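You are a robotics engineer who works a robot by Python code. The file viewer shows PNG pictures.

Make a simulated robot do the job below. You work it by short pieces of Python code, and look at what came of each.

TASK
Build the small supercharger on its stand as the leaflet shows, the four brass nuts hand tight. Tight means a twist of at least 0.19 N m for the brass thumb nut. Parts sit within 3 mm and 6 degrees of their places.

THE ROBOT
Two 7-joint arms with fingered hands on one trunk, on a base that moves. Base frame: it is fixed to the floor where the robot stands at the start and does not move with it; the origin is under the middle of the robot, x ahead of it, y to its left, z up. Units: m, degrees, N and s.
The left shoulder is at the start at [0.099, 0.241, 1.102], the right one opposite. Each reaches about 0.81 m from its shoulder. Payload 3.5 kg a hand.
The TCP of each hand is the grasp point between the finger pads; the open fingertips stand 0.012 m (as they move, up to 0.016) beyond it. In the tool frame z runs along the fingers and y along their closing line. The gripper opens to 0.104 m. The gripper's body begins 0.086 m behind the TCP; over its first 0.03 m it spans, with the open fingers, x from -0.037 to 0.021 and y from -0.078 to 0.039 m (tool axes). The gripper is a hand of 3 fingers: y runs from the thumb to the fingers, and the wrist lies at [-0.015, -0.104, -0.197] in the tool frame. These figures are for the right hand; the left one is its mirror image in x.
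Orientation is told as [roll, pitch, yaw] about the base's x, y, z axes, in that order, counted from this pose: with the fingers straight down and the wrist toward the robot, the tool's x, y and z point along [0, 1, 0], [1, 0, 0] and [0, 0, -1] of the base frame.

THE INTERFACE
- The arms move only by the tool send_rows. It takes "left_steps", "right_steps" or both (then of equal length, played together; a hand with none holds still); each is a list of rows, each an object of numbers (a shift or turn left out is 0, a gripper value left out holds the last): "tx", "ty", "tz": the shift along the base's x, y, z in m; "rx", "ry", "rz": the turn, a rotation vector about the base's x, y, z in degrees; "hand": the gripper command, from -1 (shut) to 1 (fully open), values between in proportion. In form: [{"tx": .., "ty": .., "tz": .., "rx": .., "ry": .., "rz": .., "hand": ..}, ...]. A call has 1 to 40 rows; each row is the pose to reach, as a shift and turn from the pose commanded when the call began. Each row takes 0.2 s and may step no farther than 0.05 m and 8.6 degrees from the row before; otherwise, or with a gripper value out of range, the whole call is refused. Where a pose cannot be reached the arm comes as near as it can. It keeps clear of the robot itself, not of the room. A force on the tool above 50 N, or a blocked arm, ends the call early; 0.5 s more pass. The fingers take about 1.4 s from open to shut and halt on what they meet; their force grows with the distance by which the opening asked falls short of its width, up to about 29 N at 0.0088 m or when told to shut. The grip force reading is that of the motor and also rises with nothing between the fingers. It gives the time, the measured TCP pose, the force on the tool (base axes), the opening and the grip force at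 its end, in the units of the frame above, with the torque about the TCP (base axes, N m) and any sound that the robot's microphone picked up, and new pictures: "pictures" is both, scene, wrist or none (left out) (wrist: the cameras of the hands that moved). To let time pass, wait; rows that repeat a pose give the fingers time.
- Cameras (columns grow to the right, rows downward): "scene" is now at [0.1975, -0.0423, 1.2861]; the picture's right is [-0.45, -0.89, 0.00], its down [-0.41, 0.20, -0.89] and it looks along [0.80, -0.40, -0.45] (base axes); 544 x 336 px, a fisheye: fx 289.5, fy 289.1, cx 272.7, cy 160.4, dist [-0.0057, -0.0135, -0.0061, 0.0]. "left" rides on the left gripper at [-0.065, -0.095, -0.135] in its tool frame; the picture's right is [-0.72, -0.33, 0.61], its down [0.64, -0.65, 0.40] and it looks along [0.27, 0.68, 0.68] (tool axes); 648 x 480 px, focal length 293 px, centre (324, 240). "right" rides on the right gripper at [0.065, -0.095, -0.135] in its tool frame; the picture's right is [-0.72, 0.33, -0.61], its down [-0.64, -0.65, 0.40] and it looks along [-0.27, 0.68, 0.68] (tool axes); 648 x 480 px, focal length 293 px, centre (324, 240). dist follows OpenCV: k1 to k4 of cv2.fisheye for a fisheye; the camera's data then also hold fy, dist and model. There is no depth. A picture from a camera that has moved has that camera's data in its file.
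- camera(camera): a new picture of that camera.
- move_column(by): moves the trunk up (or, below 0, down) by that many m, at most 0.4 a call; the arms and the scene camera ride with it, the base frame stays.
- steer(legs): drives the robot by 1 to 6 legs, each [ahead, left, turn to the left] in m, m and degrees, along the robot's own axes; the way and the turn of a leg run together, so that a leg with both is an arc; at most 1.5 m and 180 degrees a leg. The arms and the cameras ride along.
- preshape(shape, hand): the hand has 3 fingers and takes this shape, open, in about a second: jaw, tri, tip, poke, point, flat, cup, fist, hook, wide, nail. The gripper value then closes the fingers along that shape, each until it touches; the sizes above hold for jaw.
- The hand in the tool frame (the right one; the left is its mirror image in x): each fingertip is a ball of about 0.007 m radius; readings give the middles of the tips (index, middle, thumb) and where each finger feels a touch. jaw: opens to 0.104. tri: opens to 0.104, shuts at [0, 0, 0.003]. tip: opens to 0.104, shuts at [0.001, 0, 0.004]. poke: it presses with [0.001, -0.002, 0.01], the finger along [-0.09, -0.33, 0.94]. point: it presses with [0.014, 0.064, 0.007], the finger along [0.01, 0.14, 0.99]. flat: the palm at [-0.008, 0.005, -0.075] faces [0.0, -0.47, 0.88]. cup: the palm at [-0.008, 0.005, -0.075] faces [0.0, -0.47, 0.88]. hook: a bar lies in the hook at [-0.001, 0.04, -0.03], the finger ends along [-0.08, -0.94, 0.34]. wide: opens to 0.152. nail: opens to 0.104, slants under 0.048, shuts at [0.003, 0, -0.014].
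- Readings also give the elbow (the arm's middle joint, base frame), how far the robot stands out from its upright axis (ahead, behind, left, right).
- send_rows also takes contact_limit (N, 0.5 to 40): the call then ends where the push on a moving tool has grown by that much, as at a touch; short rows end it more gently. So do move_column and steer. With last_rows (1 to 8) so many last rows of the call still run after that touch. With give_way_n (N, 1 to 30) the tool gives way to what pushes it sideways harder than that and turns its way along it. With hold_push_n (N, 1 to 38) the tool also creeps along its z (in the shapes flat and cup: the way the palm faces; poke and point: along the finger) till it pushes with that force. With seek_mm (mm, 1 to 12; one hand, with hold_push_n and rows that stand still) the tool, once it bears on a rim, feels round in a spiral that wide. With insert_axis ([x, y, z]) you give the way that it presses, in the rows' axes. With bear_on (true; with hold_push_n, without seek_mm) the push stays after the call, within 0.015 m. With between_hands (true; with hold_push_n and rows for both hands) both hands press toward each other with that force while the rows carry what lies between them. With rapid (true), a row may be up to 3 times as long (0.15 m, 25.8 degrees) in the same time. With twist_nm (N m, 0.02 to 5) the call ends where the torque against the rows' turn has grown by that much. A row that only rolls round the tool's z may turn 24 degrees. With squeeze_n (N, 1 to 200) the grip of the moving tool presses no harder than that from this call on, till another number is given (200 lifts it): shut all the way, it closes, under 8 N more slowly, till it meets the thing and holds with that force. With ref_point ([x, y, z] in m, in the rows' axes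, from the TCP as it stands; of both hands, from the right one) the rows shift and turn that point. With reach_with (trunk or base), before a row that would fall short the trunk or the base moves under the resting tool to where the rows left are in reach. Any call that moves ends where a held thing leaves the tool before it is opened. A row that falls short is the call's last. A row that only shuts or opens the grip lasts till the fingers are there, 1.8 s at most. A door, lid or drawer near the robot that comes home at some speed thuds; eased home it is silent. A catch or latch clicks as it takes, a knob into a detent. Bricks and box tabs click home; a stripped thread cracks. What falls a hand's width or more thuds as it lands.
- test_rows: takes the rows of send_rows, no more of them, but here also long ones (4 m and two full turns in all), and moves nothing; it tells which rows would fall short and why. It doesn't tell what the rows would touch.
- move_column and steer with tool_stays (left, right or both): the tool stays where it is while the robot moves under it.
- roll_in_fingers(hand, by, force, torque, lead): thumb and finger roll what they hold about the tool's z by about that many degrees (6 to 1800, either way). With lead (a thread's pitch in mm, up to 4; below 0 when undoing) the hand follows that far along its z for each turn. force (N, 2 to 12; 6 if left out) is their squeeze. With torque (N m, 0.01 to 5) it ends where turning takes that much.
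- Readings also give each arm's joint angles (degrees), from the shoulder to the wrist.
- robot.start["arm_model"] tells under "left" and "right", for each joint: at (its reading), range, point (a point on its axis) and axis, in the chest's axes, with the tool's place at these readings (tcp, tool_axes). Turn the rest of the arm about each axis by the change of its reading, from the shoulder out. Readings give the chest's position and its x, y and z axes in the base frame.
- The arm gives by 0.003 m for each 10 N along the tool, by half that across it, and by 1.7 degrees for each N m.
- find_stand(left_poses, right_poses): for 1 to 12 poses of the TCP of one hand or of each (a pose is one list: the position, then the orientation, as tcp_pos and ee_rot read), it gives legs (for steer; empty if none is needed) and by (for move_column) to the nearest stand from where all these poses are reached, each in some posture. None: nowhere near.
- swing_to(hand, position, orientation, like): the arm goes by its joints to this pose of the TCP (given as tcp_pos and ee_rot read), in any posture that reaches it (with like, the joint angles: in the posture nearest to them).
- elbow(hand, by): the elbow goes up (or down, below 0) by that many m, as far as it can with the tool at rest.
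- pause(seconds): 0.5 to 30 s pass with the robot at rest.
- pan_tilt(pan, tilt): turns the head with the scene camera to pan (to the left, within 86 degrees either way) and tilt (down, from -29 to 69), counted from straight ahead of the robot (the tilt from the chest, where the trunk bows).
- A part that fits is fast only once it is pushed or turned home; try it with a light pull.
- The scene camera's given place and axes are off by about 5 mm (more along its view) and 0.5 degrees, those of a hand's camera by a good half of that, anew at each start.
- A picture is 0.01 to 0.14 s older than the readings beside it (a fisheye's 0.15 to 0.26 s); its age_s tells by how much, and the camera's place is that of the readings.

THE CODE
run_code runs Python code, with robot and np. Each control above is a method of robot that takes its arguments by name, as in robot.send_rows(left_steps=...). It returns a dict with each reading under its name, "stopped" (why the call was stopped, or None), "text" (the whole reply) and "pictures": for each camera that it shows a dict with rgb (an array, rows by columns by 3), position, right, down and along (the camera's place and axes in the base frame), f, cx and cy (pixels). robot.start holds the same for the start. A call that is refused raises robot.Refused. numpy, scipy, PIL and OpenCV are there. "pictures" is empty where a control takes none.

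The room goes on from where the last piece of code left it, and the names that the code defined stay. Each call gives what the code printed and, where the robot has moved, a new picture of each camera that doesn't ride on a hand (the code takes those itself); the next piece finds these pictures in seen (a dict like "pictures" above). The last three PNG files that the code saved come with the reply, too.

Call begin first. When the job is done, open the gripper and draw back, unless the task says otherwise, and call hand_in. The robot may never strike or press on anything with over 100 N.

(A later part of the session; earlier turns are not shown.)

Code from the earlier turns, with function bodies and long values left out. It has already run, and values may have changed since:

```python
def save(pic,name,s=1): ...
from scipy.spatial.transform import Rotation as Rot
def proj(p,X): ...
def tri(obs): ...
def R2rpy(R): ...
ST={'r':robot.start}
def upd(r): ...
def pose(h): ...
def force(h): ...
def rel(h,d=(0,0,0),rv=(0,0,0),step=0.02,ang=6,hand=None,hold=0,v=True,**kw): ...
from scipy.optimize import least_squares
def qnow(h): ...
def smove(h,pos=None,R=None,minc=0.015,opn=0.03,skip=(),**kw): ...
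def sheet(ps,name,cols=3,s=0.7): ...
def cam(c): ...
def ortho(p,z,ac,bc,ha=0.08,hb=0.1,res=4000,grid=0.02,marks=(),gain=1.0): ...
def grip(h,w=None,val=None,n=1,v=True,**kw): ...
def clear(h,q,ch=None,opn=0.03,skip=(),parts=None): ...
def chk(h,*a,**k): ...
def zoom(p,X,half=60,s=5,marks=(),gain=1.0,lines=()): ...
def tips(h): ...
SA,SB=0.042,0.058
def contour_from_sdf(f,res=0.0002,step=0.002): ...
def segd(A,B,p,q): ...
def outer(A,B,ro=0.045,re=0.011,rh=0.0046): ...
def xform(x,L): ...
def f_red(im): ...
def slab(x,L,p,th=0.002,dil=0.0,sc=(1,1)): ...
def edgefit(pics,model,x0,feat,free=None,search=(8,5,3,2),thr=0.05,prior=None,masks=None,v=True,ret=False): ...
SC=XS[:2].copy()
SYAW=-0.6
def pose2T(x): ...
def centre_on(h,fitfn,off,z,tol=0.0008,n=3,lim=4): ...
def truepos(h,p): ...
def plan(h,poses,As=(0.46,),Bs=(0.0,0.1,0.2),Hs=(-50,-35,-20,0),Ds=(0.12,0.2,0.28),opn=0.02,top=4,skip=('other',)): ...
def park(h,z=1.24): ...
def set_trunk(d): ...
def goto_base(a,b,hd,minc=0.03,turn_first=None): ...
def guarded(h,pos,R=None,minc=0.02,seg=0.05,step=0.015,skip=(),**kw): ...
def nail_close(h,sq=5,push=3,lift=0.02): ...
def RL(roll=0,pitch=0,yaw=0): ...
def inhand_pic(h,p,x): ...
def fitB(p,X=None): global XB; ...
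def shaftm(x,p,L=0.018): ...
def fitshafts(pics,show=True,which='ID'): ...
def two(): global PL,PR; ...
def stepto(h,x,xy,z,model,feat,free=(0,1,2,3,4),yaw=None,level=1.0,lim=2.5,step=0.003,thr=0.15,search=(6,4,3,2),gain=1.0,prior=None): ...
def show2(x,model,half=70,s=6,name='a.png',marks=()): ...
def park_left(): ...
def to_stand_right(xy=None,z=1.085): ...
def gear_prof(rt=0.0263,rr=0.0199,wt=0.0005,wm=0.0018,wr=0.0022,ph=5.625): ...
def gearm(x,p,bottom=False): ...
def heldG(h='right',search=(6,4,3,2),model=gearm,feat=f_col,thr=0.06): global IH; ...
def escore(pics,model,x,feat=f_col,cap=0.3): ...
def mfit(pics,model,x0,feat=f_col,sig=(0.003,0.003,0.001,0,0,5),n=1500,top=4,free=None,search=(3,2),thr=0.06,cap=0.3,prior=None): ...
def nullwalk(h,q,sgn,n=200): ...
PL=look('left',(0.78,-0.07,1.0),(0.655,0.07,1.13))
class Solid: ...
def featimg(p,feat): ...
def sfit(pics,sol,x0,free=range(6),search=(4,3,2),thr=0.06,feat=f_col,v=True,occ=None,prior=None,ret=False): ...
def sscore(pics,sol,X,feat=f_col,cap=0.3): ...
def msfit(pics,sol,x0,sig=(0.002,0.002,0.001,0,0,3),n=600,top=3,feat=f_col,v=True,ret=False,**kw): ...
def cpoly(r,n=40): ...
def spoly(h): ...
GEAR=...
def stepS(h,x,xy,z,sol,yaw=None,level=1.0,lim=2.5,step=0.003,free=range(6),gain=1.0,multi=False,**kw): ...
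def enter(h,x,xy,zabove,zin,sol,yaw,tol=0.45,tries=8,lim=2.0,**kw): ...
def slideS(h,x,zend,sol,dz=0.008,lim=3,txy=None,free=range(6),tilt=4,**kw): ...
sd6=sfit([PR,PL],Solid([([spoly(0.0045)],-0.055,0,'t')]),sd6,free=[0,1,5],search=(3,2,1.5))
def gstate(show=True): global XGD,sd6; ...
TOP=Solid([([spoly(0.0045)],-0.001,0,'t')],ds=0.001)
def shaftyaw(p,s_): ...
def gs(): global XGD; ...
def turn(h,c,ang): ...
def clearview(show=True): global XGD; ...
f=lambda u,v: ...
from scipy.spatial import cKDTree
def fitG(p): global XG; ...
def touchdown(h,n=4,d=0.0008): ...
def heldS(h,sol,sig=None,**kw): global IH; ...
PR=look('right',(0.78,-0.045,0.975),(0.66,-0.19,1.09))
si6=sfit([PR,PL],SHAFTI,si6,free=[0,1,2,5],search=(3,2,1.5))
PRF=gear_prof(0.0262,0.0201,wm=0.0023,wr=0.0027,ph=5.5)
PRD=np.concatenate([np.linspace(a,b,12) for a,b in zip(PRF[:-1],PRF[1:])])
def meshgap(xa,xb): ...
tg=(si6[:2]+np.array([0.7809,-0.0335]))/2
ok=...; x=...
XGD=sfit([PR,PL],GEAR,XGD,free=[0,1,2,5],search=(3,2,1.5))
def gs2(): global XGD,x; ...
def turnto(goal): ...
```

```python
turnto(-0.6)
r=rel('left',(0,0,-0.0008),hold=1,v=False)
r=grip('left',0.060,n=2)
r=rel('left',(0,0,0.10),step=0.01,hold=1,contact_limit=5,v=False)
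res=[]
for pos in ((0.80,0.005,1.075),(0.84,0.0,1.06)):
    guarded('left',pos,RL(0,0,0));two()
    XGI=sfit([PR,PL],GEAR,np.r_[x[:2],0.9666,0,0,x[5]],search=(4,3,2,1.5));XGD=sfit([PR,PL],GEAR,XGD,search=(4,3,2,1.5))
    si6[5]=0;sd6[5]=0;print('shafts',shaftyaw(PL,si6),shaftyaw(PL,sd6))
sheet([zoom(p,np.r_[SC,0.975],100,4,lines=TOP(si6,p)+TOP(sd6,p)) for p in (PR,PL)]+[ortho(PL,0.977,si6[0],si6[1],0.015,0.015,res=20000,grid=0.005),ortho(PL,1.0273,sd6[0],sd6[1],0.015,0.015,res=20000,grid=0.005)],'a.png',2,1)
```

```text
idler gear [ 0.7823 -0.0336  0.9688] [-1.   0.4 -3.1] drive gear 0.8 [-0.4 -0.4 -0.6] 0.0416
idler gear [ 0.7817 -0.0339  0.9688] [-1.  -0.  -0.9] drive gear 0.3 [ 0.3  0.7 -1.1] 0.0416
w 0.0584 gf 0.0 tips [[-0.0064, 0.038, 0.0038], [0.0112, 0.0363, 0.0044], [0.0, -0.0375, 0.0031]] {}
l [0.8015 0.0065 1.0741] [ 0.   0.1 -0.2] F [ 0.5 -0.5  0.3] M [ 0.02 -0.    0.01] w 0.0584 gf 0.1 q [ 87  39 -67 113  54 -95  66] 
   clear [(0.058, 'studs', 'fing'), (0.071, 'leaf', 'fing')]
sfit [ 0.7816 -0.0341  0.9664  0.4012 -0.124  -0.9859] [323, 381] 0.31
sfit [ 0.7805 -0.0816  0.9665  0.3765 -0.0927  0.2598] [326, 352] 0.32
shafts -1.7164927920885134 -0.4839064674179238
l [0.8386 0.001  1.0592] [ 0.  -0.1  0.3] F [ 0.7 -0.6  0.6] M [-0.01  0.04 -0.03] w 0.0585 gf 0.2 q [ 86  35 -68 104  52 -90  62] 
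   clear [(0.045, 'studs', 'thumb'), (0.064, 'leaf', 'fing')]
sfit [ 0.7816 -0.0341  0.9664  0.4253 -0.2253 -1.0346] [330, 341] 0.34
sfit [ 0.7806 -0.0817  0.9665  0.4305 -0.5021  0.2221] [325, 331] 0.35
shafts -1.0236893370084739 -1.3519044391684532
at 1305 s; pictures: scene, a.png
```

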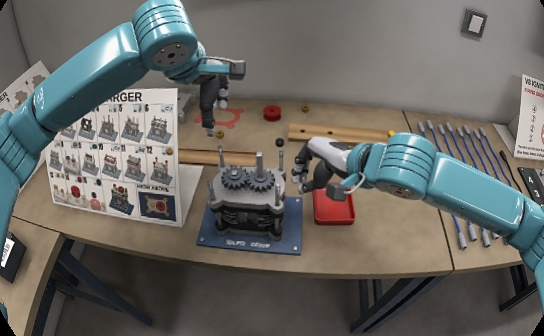

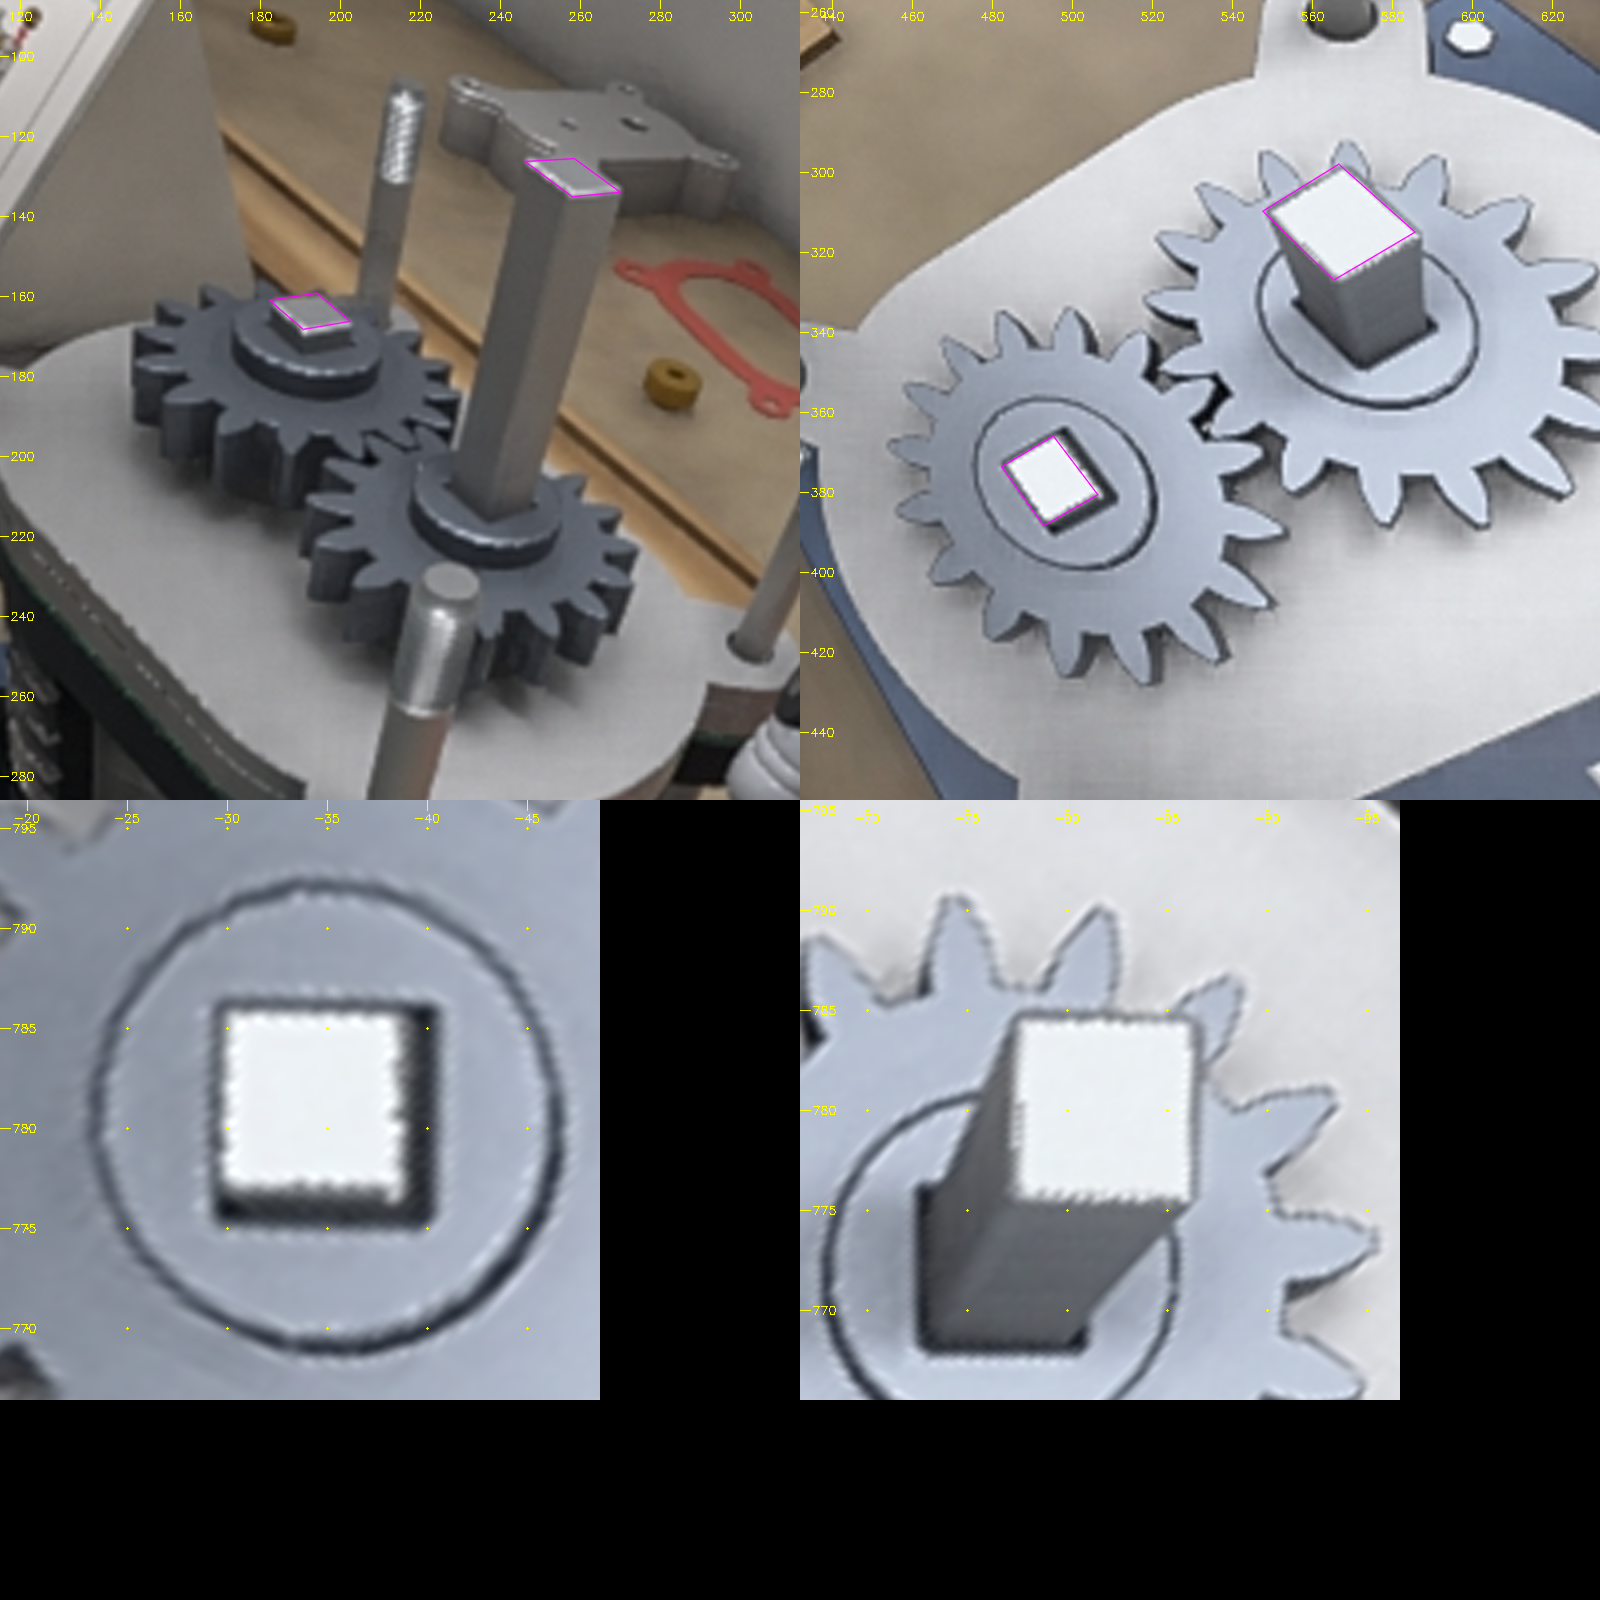

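```python
guarded('left',(0.74,0.03,1.14),RL(0,0,0))
park('left')
t,R=pose('right');smove('right',t+[-0.03,-0.05,0.07],R,minc=0.01,v=False,opn=0.01);park('right')
for h in ('left','right'):
    print(h);o=plan(h,[((1.125,0.10,0.813),RL(0,0,-10)),((1.125,0.10,0.90),RL(0,0,-10)),((1.0,-0.03,1.0),RL(0,0,-10))],As=(0.45,),Bs=(-0.25,-0.1,0.05,0.2),Hs=(-40,-20,0,20),Ds=(0.08,0.16),opn=0.02,top=4)
```

```text
l [0.7395 0.0294 1.1369] [-0.1  0.1  0.2] F [ 0.9 -0.2 -1.2] M [0.01 0.04 0.01] w 0.0585 gf 0.0 q [  96   45  -64  124   67 -102   71] 
   clear [(0.116, 'chest', 'fore'), (0.124, 'leaf', 'fing')]
left
(np.float64(43.1), (0.45, 0.2, -40, 0.16), (0.035, 'leaf', 'fore'), 16) [[86, 36, -130, 71, 44, -40, 105], [100, 43, -131, 84, 50, -48, 99], [109, 26, -122, 94, 62, -71, 108]]
(np.float64(39.8), (0.45, 0.05, -40, 0.16), (0.031, 'leaf', 'fore'), 18) [[84, 62, -127, 86, 28, -37, 104], [101, 71, -129, 99, 39, -45, 90], [109, 56, -120, 122, 49, -77, 106]]
(np.float64(37.9), (0.45, 0.2, -40, 0.08), (0.031, 'leaf', 'up'), 14) [[104, 45, -133, 90, 46, -49, 104], [117, 50, -133, 97, 56, -56, 95], [124, 28, -121, 101, 71, -75, 106]]
(np.float64(25.1), (0.45, 0.05, -40, 0.08), (0.019, 'leaf', 'fore'), 12) [[107, 73, -135, 103, 35, -45, 93], [123, 81, -133, 111, 48, -56, 77], [129, 59, -122, 129, 62, -82, 102]]
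right
(np.float64(41.5), (0.45, 0.05, 20, 0.08), (0.032, 'leaf', 'cam'), 19) [[90, 19, -111, 65, 51, -63, 96], [99, 23, -108, 74, 57, -71, 93], [116, 55, -107, 125, 60, -89, 102]]
(np.float64(38.7), (0.45, 0.2, 20, 0.08), (0.032, 'leaf', 'cam'), 13) [[91, 45, -112, 86, 44, -58, 95], [101, 49, -110, 93, 52, -66, 88], [119, 86, -107, 131, 57, -82, 77]]
(np.float64(37.8), (0.45, 0.2, 20, 0.16), (0.028, 'leaf', 'fore'), 20) [[77, 35, -112, 66, 41, -48, 95], [88, 42, -110, 80, 47, -57, 91], [103, 81, -112, 124, 45, -71, 85]]
(32.0, (0.45, 0.05, 20, 0.16), (0.022, 'leaf', 'fore'), 26) [[75, 6, -111, 35, 53, -49, 87], [86, 15, -110, 57, 54, -61, 91], [103, 51, -113, 118, 49, -80, 106]]
at 1316 s; pictures: scene
```

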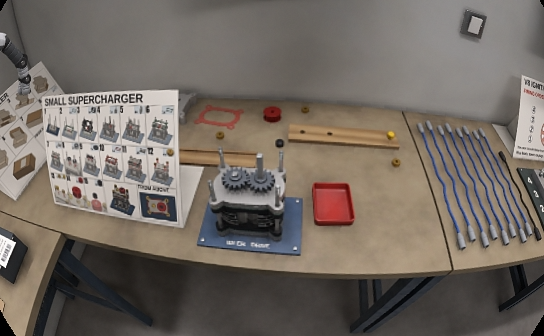

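```python
r=upd(robot.preshape(shape='nail',hand='left'));r=grip('left',0.024,n=2)
set_trunk(0.16)
goto_base(0.28,0.1,0);goto_base(0.28,0.1,-40);goto_base(0.45,0.2,-40)
print(pose('left')[0],qnow('left'),pose('right')[0])
r=upd(robot.pan_tilt(pan=35,tilt=45))
```

```text
w 0.0236 gf 0.0 tips [[-0.0031, 0.0178, -0.0138], [0.0086, -0.0044, -0.0482], [-0.0023, -0.02, -0.0142]] {}
trunk 0.16 None
base [0.2787 0.1008 0.2   ] (0.299, 'leaf', 'fing', 'left')
base [  0.2825   0.1015 -39.3   ] (0.18, 'monitor', 'palm', 'left')
base [  0.4506   0.1995 -39.5   ] (0.122, 'leaf', 'up', 'left')
[0.9722 0.268  1.2873] [  89.3   80.5  -30.7  116.6   97.  -104.6   26.2] [ 0.4878 -0.318   1.2867]
at 1329 s; pictures: scene
```

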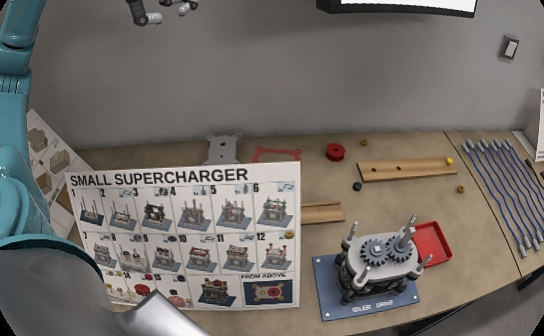

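```python
guarded('left',(1.09,0.24,1.08),RL(0,0,-40));K1=cam('left')
guarded('left',(1.12,0.20,0.95),RL(0,0,-30));K2=cam('left')
guarded('left',(1.12,0.13,0.90),RL(0,0,-15));K3=cam('left')
sheet([K1,K2,K3,ortho(K2,0.821,1.16,0.095,0.08,0.1,res=3000),ortho(K3,0.821,1.16,0.095,0.08,0.1,res=3000)],'a.png',3,1)
```

```text
l [1.0911 0.2384 1.0798] [  0.2   0.  -40.4] F [-0.9 -0.2 -0.4] M [ 0.01  0.01 -0.01] w 0.024 gf 0.0 q [ 61  86 -50 111  74 -63  26] 
   clear [(0.101, 'leaf', 'up'), (0.127, 'wall', 'palm')]
l [1.1228 0.2014 0.9512] [  0.2   0.  -30. ] F [ 0.1  0.3 -0.4] M [ 0.02 -0.03 -0.05] w 0.024 gf 0.0 q [ 55  72 -61 100  52 -54  45] 
   clear [(0.037, 'leaf', 'up'), (0.098, 'wall', 'palm')]
l [1.1188 0.1299 0.8975] [  0.2  -0.1 -14.9] F [ 0.6  0.4 -0.1] M [-0.02 -0.02  0.01] w 0.024 gf 0.1 q [  81   56 -101   91   41  -56   82] 
   clear [(0.05, 'leaf', 'fore'), (0.1, 'wall', 'palm')]
at 1343 s; pictures: scene, a.png
```

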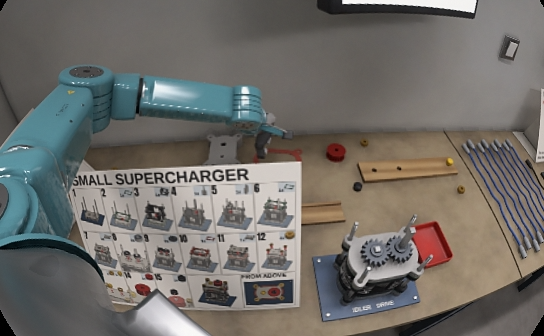

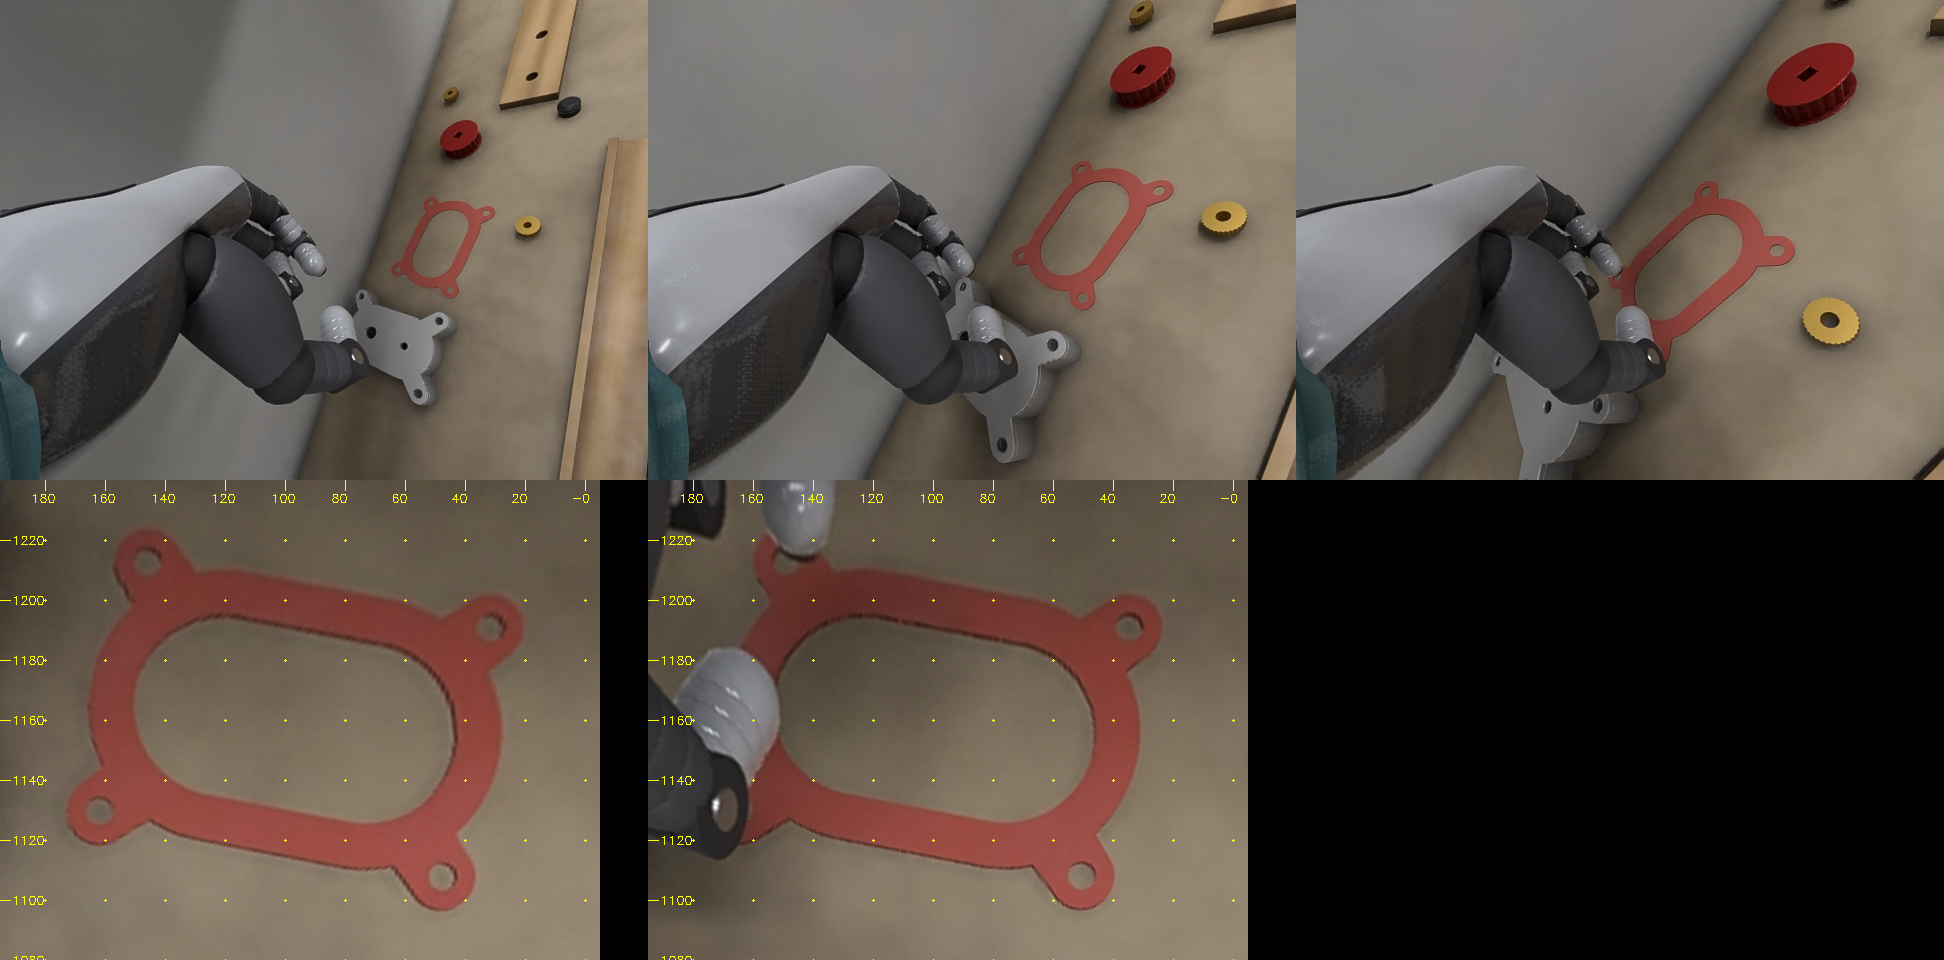

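```python
GASKR=contour_from_sdf(lambda A,B:outer(A,B)&(segd(abs(A),abs(B),(0,0),(0,0.024))>0.030))
rm=lambda x,p:slab(x,GASKR,p,0.001,0.00015)
XR=edgefit([K2,K3],rm,[1.1605,0.0975,0.82,0,0,-10.8],f_red,free=[0,1,2,5],search=(6,4,3,2),thr=0.1)
def fitR(p):
    global XR
    XR=edgefit([p],rm,np.r_[XR[:2],0.82,0,0,XR[5]],f_red,free=[0,1,5],search=(6,4,3,2),thr=0.1)
    return xform(XR,[np.array([[-0.0375,0,0]])])[0][0]
pt=fitR(K3);Rg=RL(0,0,XR[5]);print(pt)
print(chk('left',np.r_[pt[:2],0.813],Rg,0.012))
guarded('left',np.r_[pt[0],pt[1]+0.002,0.85],Rg)
p=centre_on('left',fitR,(-0.0027,-0.001,0),0.826,n=3)
save(zoom(p,XR[:3],150,3,lines=rm(XR,p)),'b.png')
```

```text
fit [  1.1595   0.0977   0.8216   0.       0.     -10.832 ] n [592, 468] med 0.26
fit [  1.1606   0.0998   0.82     0.       0.     -10.9021] n [501] med 0.17
[1.1238 0.1069 0.82  ]
((0.012, 'leaf', 'up'), 0.0, array([  72.,   44., -102.,   74.,   36.,  -50.,   90.]))
l [1.1248 0.1086 0.8475] [  0.2   0.3 -10.7] F [ 0.4 -0.3 -0.7] M [-0.01  0.02  0.  ] w 0.024 gf 0.0 q [  86   45 -117   81   42  -49   95] 
   clear [(0.044, 'leaf', 'fore'), (0.089, 'table', 'palm')]
fit [  1.161    0.0992   0.82     0.       0.     -10.9924] n [350] med 0.34
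  d [  0.9   0.2 -21.5]
fit [  1.1581   0.0983   0.82     0.       0.     -11.0376] n [331] med 0.16
  d [-4.6 -3.4 -3.6]
fit [  1.1601   0.0984   0.82     0.       0.     -10.9322] n [333] med 0.25
  d [ 2.9 -0.3  1.1]
at 1349 s; pictures: scene, b.png
```

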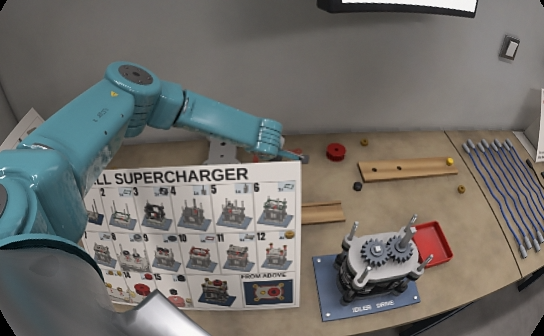

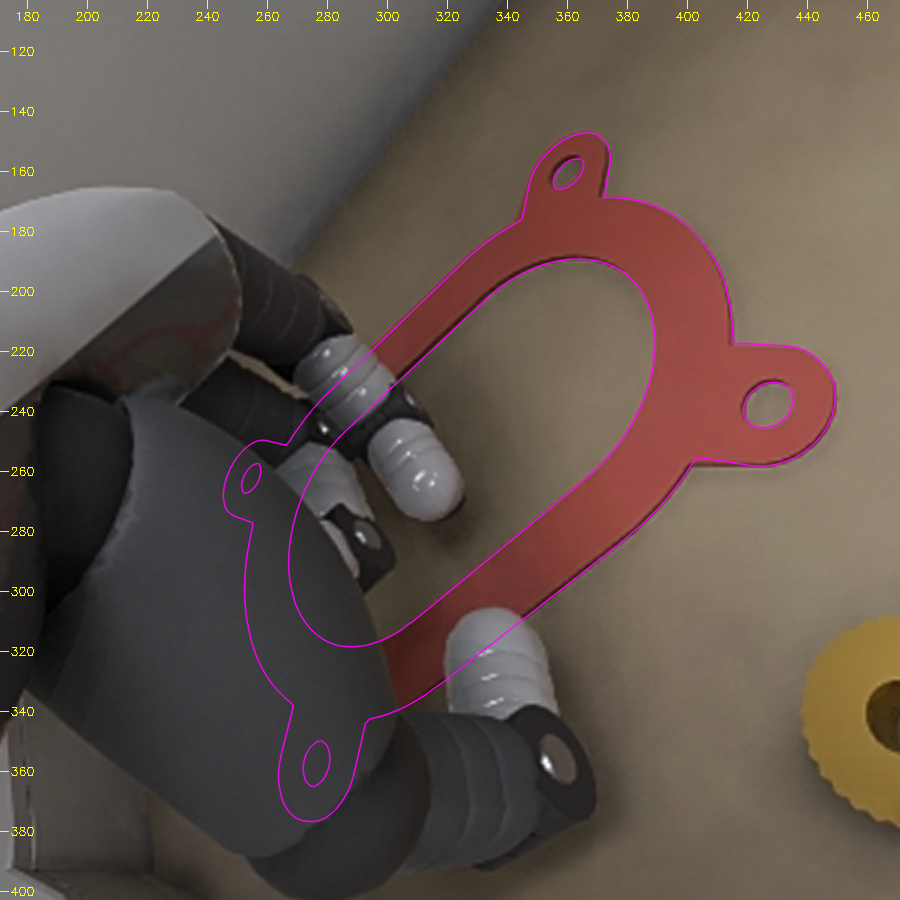

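```python
print(clear('left',qnow('left'),opn=0.012,skip=('other','chest'))[:2],qnow('left'))
p=centre_on('left',fitR,(-0.0027,-0.001,0),0.818,n=3,tol=0.0012)
print(clear('left',qnow('left'),opn=0.012,skip=('other','chest'))[:2])
r=nail_close('left',sq=6)
p=cam('left')
x=edgefit([p],rm,np.r_[XR[:2],0.84,0,0,XR[5]],f_red,search=(12,8,5,3,2),thr=0.1);IH=inhand_pic('left',p,x);print(IH[0])
save(zoom(p,x[:3],150,3,lines=rm(x,p)),'b.png')
```

```text
[(0.035, 'leaf', 'fore'), (0.067, 'table', 'palm')] [  82.8   43.4 -116.8   76.8   40.8  -47.4   96.3]
fit [  1.1605   0.0974   0.82     0.       0.     -10.9981] n [333] med 0.33
  d [ 0.8 -0.3 -8. ]
fit [  1.1619   0.0987   0.82     0.       0.     -10.9658] n [321] med 0.37
  d [ 2.1  2.1 -0.2]
fit [  1.1604   0.0988   0.82     0.       0.     -11.0052] n [330] med 0.15
  d [-1.4 -1.4 -0.6]
[(0.031, 'leaf', 'fore'), (0.058, 'table', 'palm')]
l [1.126  0.1076 0.8127] [  0.    0.  -10.6] F [-0.1  0.7  3.3] M [-0.02 -0.07 -0.04] w 0.024 gf 0.1 q [  81   42 -116   74   40  -46   97] 
   [[-0.0055, 0.0147, -0.007], None, None]
l [1.1257 0.1076 0.8126] [  0.    0.1 -10.6] F [-0.9  0.   2.3] M [-0.07 -0.03 -0.02] w 0.0106 gf 6.1 q [  81   42 -116   74   40  -46   97] 
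   [[-0.0013, 0.0078, -0.008], None, [0.0017, -0.009, -0.0073]]
l [1.1271 0.1077 0.8327] [  0.1   0.1 -10.6] F [ 0.3 -0.1 -0.2] M [-0.02 -0.03  0.01] w 0.0097 gf 5.8 q [  83   44 -116   78   41  -48   95] 
   [[0.0008, 0.0058, -0.0076], None, [0.0011, -0.0086, -0.0079]]
fit [ 1.1602  0.101   0.841   0.6758  2.7891 -7.4505] n [306] med 0.33
[-0.0006  0.0349 -0.0095]
at 1356 s; pictures: scene, b.png
```

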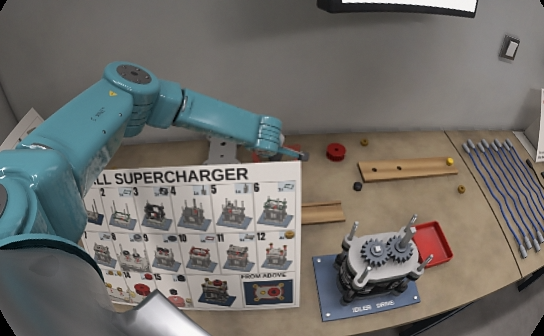

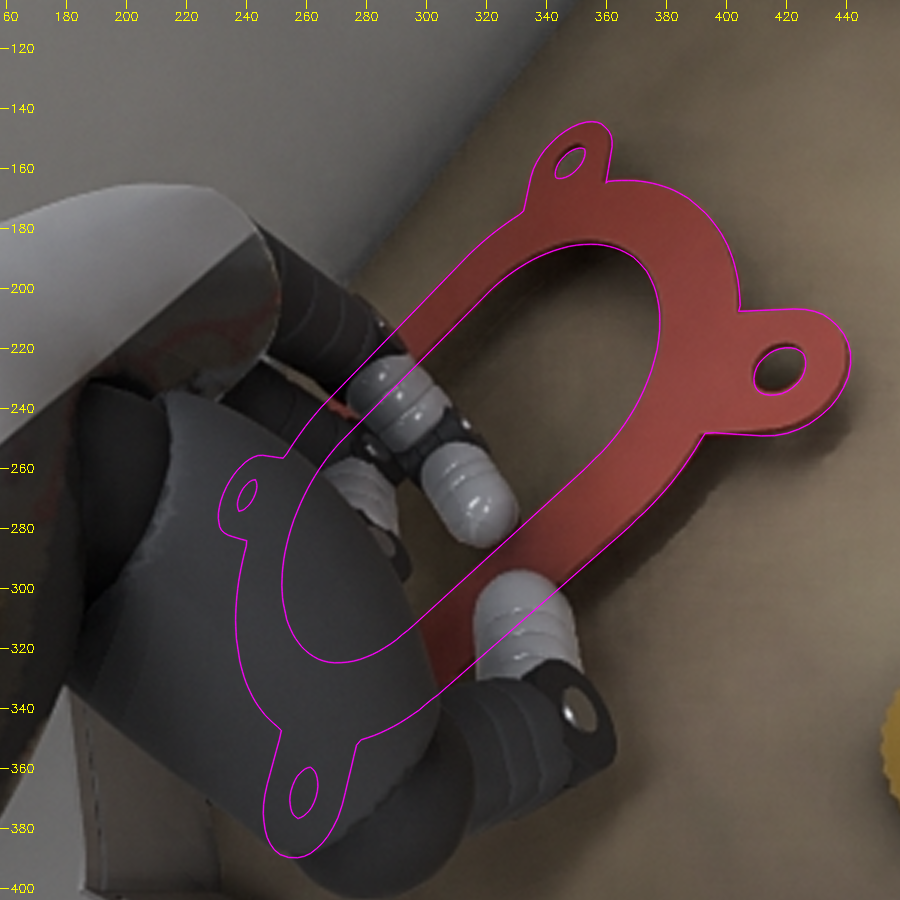

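```python
def heldR():
    global IH
    p=cam('left');t=truepos('left',p);R=pose('left')[1];x0=np.r_[t+R@IH[0],Rot.from_matrix(R@IH[1]).as_euler('xyz',degrees=True)]
    x,med,n=edgefit([p],rm,x0,f_red,search=(10,6,4,2),thr=0.1,v=False,ret=True);IH=inhand_pic('left',p,x);print('held',IH[0],x[3:].round(1),round(med,2),n,ST['r']['left_width'],ST['r']['left_finger_force']);return p,x
guarded('left',(1.12,0.13,0.92),RL(0,0,-15),step=0.012)
guarded('left',(1.10,0.20,1.02),RL(0,0,-30),step=0.012);p,x=heldR()
guarded('left',(1.06,0.25,1.14),RL(0,0,-40),step=0.012)
guarded('left',(0.97,0.27,1.22),RL(0,0,-45),step=0.012);p,x=heldR()
goto_base(0.28,0.1,-40);goto_base(0.28,0.1,0);goto_base(0.28,-0.14,0)
set_trunk(0.12);r=upd(robot.pan_tilt(pan=5,tilt=45))
p,x=heldR();print(pose('left')[0],qnow('left'))
```

```text
l [1.1212 0.1304 0.921 ] [  0.2   0.  -14.9] F [ 0.7  0.4 -0.6] M [-0.    0.04 -0.03] w 0.0089 gf 5.3 q [  94   56 -114   93   46  -54   85] 
   clear [(0.07, 'leaf', 'fore'), (0.098, 'wall', 'palm')]
l [1.1007 0.1999 1.0196] [ -0.1   0.3 -30. ] F [ 0.2  0.7 -0.1] M [0.01 0.03 0.01] w 0.0095 gf 5.7 q [ 108   77 -112  108   61  -54   52] 
   clear [(0.085, 'leaf', 'cam'), (0.116, 'wall', 'palm')]
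held [-0.0033  0.036  -0.0081] [  5.7   1.6 -31.4] 0.16 321 0.0095 5.7
l [1.087  0.2172 1.0601] [ -0.1   0.1 -33.4] F [-0.5 -0.6 -0.2] M [0.01 0.03 0.  ] w 0.0 gf 1.1 q [ 112   83 -108  113   67  -59   43] STOP stopped in row 4 (left hand): the held thing left the tool; the commanded pose is now the measured one
   > left joints allow a turn about the tool's z of: [180.0, -150.0] | heard: thud | stops so far: 1 | stopped in row 4 (left hand): the held thing left the tool; the commanded pose is now the measured one
Traceback (most recent call last):
  File "code193", line 7, in <module>
    guarded('left',(1.06,0.25,1.14),RL(0,0,-40),step=0.012)
    ~~~~~~~^^^^^^^^^^^^^^^^^^^^^^^^^^^^^^^^^^^^^^^^^^^^^^^^
  File "code92", line 35, in guarded
    if r['stopped']: raise RuntimeError('stopped')
                     ^^^^^^^^^^^^^^^^^^^^^^^^^^^^^
RuntimeError: stopped
at 1364 s; pictures: scene
```

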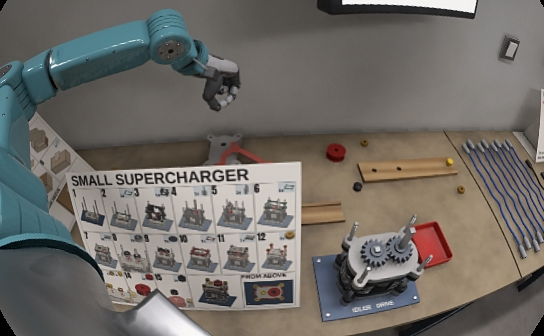

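```python
K4=cam('left')
guarded('left',(1.12,0.27,0.99),RL(0,0,-35));K5=cam('left')
sheet([K4,K5,zoom(K4,(1.15,0.2,0.84),100,3),zoom(K5,(1.15,0.2,0.84),120,3)],'a.png',2,1)
```

```text
l [1.1207 0.2696 0.9911] [  0.1  -0.1 -35.3] F [ 0.4 -0.7  0. ] M [-0.02 -0.01 -0.02] w 0.0 gf 5.7 q [ 103   87 -111  104   68  -43   31] 
   clear [(0.086, 'leaf', 'cam'), (0.098, 'wall', 'palm')]
at 1366 s; pictures: scene, a.png
```

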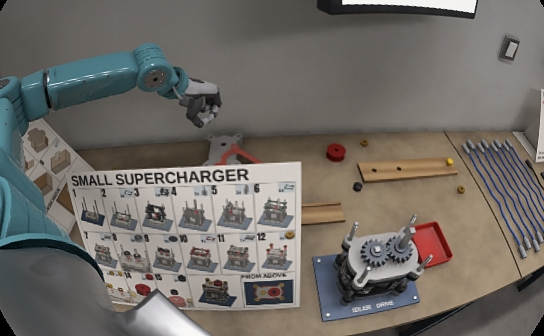

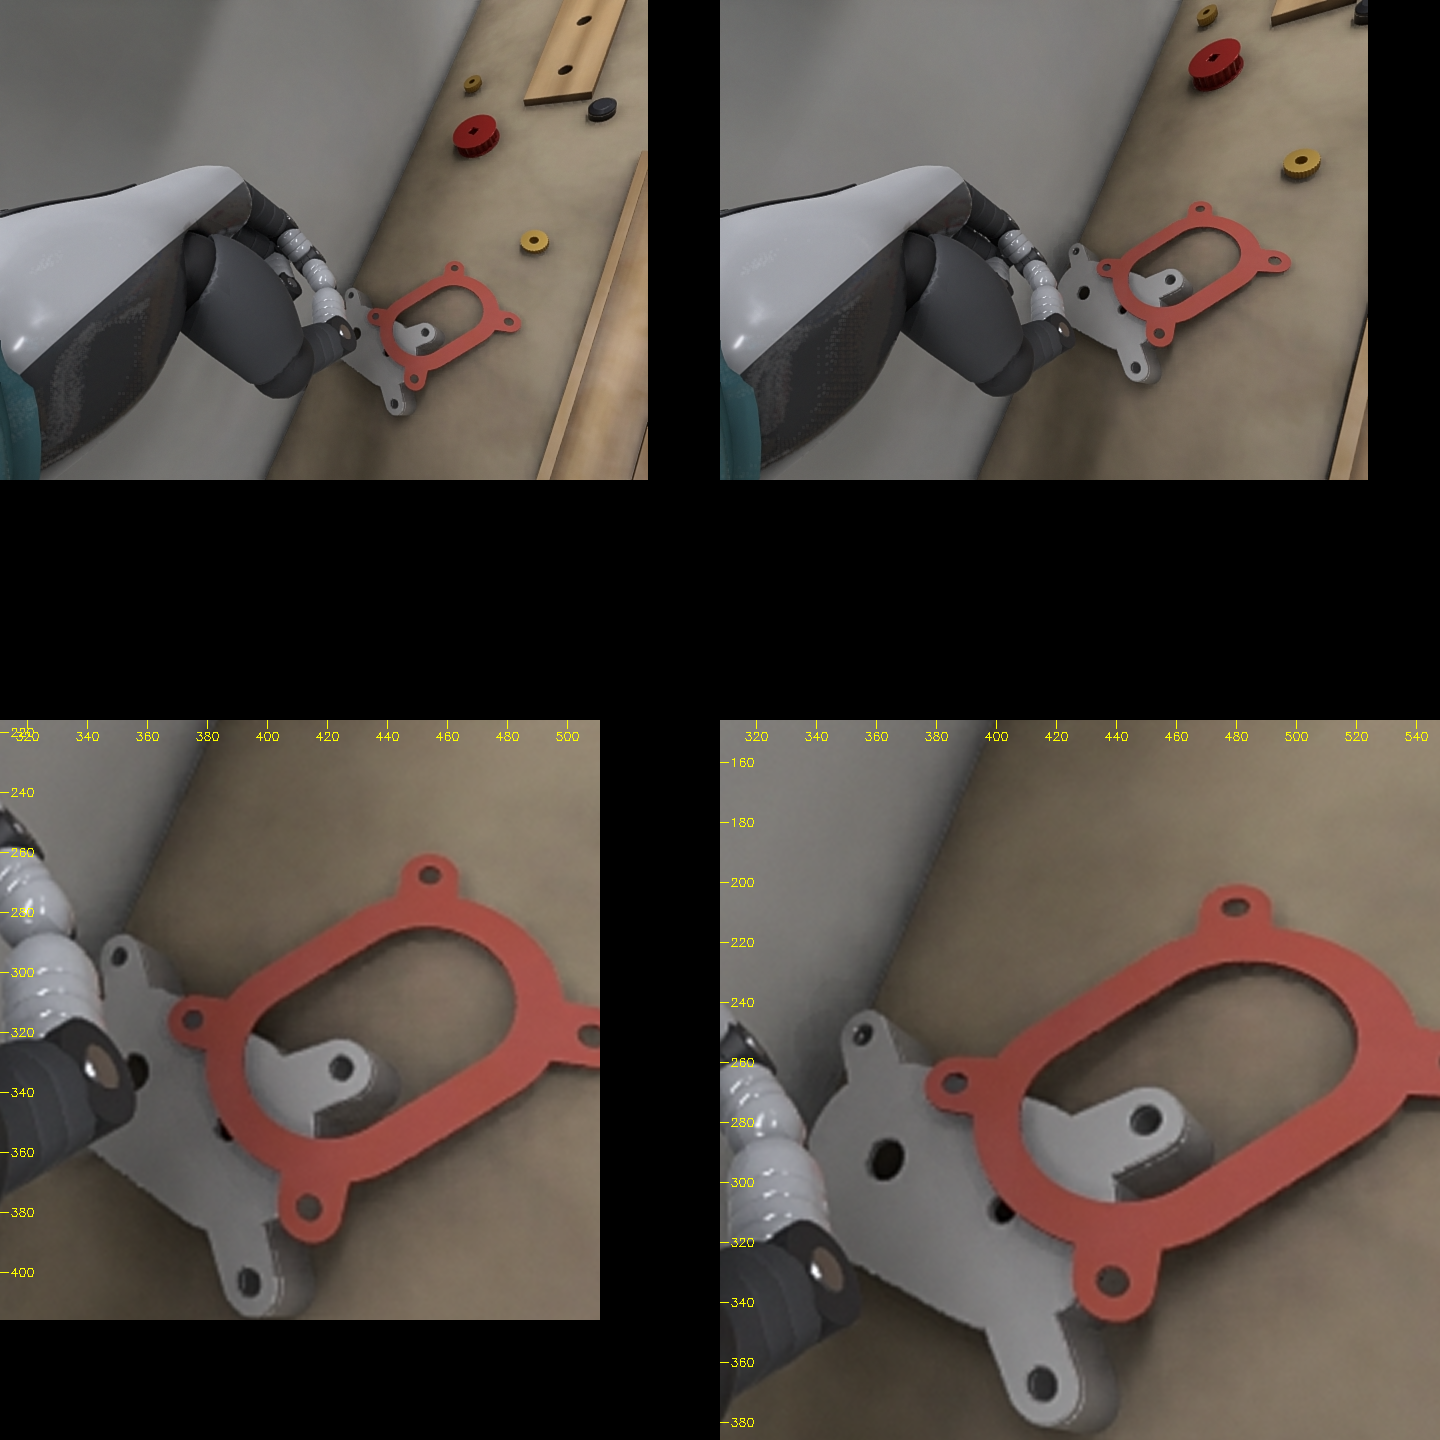

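```python
h4=[(454,267),(507,321),(414,379),(375,316)];h5=[(480,208),(555,261),(439,333),(386,267)]
X=[tri([(K4,*a),(K5,*b)]) for a,b in zip(h4,h5)];print(X)
HO=np.array([[SA,-SB,0],[-SA,-SB,0],[-SA,SB,0],[SA,SB,0]])
def pnp(x0,pts3,obs):
    f=lambda x:np.concatenate([(proj(p,xform(x,[pts3])[0])-np.array(u)).ravel() for p,u in obs]);so=least_squares(f,x0,x_scale=[.001]*3+[1]*3);print('pnp',so.x,abs(so.fun).max());return so.x
XR=pnp(np.r_[1.12,0.18,0.845,20,0,-30],HO,[(K4,h4),(K5,h5)])
XR=edgefit([K4,K5],rm,XR,f_red,search=(4,3,2),thr=0.1)
print('mid edges',xform(XR,[np.array([[-0.045,0,0],[0.045,0,0]])])[0])
sheet([ortho(p,0.856,1.16,0.22,0.1,0.12,res=3500,gain=1.3) for p in (K1,K5)],'a.png',2,1)
```

```text
[(array([1.1282, 0.1213, 0.8227]), [1.4, 1.4]), (array([1.0562, 0.1636, 0.8177]), [1.8, 1.8]), (array([1.1095, 0.2604, 0.863 ]), [0.1, 0.1]), (array([1.1795, 0.2185, 0.8668]), [0.5, 0.5])]
pnp [  1.1186   0.1915   0.8431  18.2978  -0.9095 -30.6487] 2.019462138845711
fit [  1.1189   0.192    0.8413  18.6722  -0.6065 -30.5368] n [589, 587] med 0.48
mid edges [[1.0801 0.2148 0.8409]
 [1.1576 0.1691 0.8418]]
at 1366 s; pictures: a.png
```

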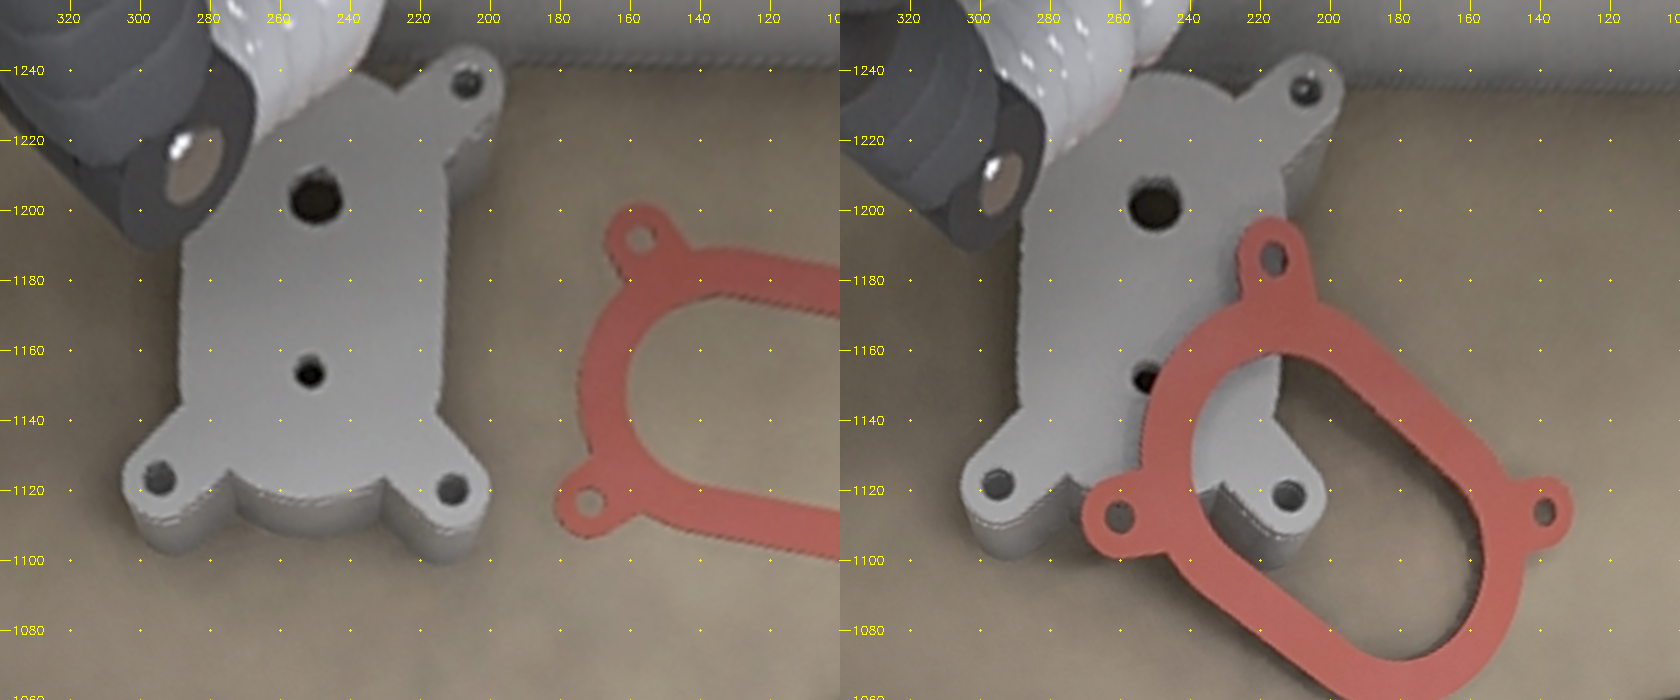

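```python
r=upd(robot.preshape(shape='jaw',hand='left'));r=grip('left',val=1,n=2)
o_,Rr_=pose2T(XR);Rg=Rr_@RL(0,-0.7,0);tp=o_-Rg@np.array([0.002,0,-0.0015])
print(tp,R2rpy(Rg),chk('left',tp,Rg,0.052))
guarded('left',tp+Rg@[0,0,-0.09],Rg)
guarded('left',tp+Rg@[0,0,-0.045],Rg)
p=cam('left');XR2=edgefit([p],rm,XR,f_red,search=(6,4,3,2),thr=0.1);print(inhand_pic('left',p,XR2)[0])
save(zoom(p,XR[:3],160,3,lines=rm(XR2,p)),'b.png')
```

```text
w 0.1042 gf 0.1 tips [[-0.0052, 0.0577, 0.0028], [0.0113, 0.0596, 0.0037], [-0.001, -0.0603, 0.0019]] {}
[1.1182 0.1907 0.8393] [ 18.6759  -1.2696 -30.7609] ((0.025, 'leaf', 'fore'), 0.0001, array([  83.,   56., -117.,   92.,   26.,  -52.,   78.]))
l [1.1021 0.1694 0.925 ] [ 18.7  -1.2 -30.9] F [-0.1  0.4 -0.1] M [0.03 0.03 0.01] w 0.1042 gf 0.1 q [  94   59 -116  104   35  -63   71] 
   clear [(0.033, 'leaf', 'cam'), (0.097, 'wall', 'fing')]
l [1.1107 0.177  0.8792] [ 18.7  -1.1 -30.9] F [-0.  -0.6  0.2] M [-0.04  0.05 -0.04] w 0.1042 gf 0.1 q [  88   57 -116   98   30  -58   74] 
   clear [(0.033, 'leaf', 'fore'), (0.088, 'wall', 'fing')]
fit [  1.1203   0.1899   0.8431  18.3623  -0.446  -30.9315] n [426] med 0.34
[0.003  0.0006 0.0407]
at 1372 s; pictures: scene, b.png
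```

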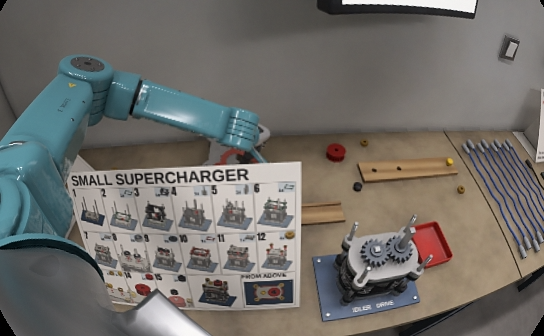

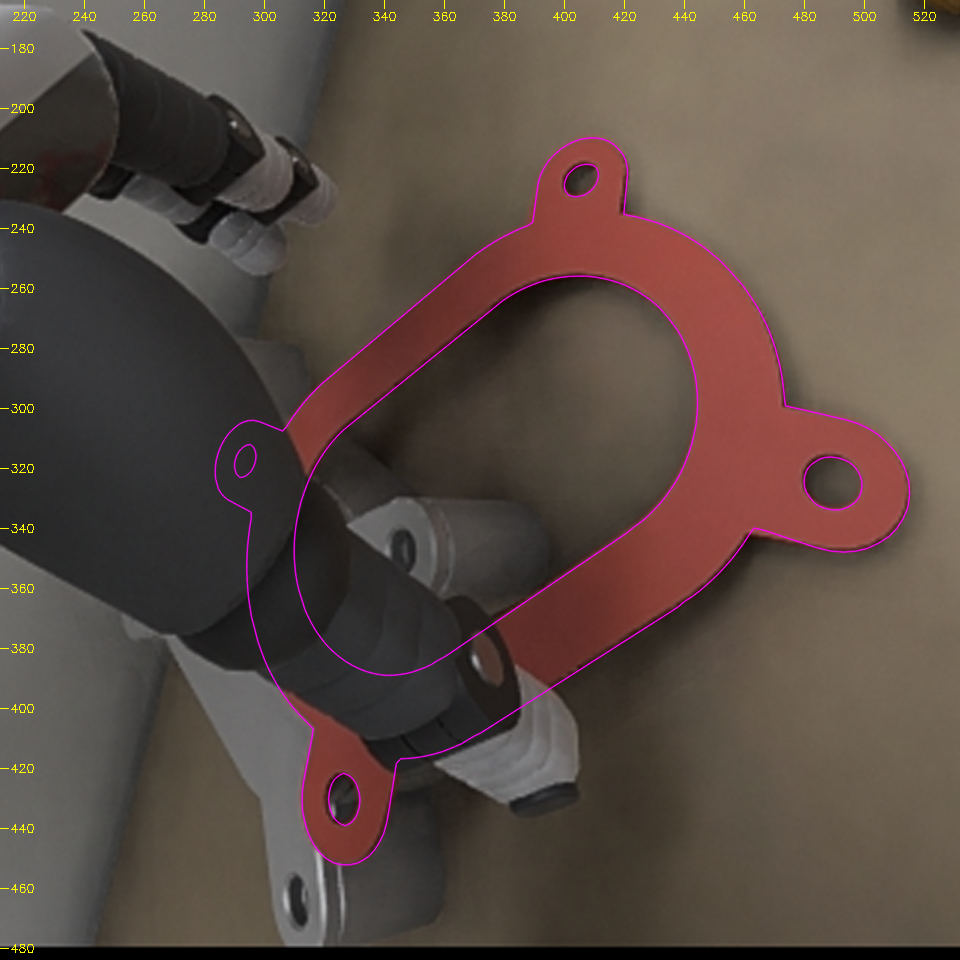

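```python
def approach(h,model,feat,x,off,thr=0.1,lim=3,free=None):
    p=cam(h);x=edgefit([p],model,x,feat,search=(6,4,3,2),thr=thr,v=False,free=free);t=truepos(h,p);R=pose(h)[1];ih=R.T@(x[:3]-t);print('  in tool',ih,x[3:].round(1))
    r=rel(h,R@(ih-np.array(off)),step=0.004,hold=1,v=False,contact_limit=lim);return x,r
XR2,r=approach('left',rm,f_red,XR2,(0.002,0,0.018))
XR2,r=approach('left',rm,f_red,XR2,(0.002,0,-0.003))
p=cam('left');XR2=edgefit([p],rm,XR2,f_red,search=(6,4,3,2),thr=0.1);print(inhand_pic('left',p,XR2)[0],tips('left'),force('left'),clear('left',qnow('left'),opn=0.05,skip=('other','chest'))[:2])
save(zoom(p,XR[:3],160,3,lines=rm(XR2,p)),'b.png')
```

```text
in tool [0.003  0.0007 0.0407] [ 18.4  -0.4 -30.9]
  in tool [0.0021 0.0006 0.0189] [ 18.3  -0.4 -30.9]
fit [  1.1192   0.1907   0.8435  18.4851  -0.4416 -30.8082] n [400] med 0.27
[ 0.0025 -0.     -0.0022] [[1.1668 0.1553 0.837 ]
 [1.1765 0.1681 0.8414]
 [1.0671 0.2186 0.8367]] [ 0.0532 -0.5071  0.9   ] [(0.026, 'leaf', 'fore'), (0.078, 'table', 'palm')]
at 1375 s; pictures: scene, b.png
```

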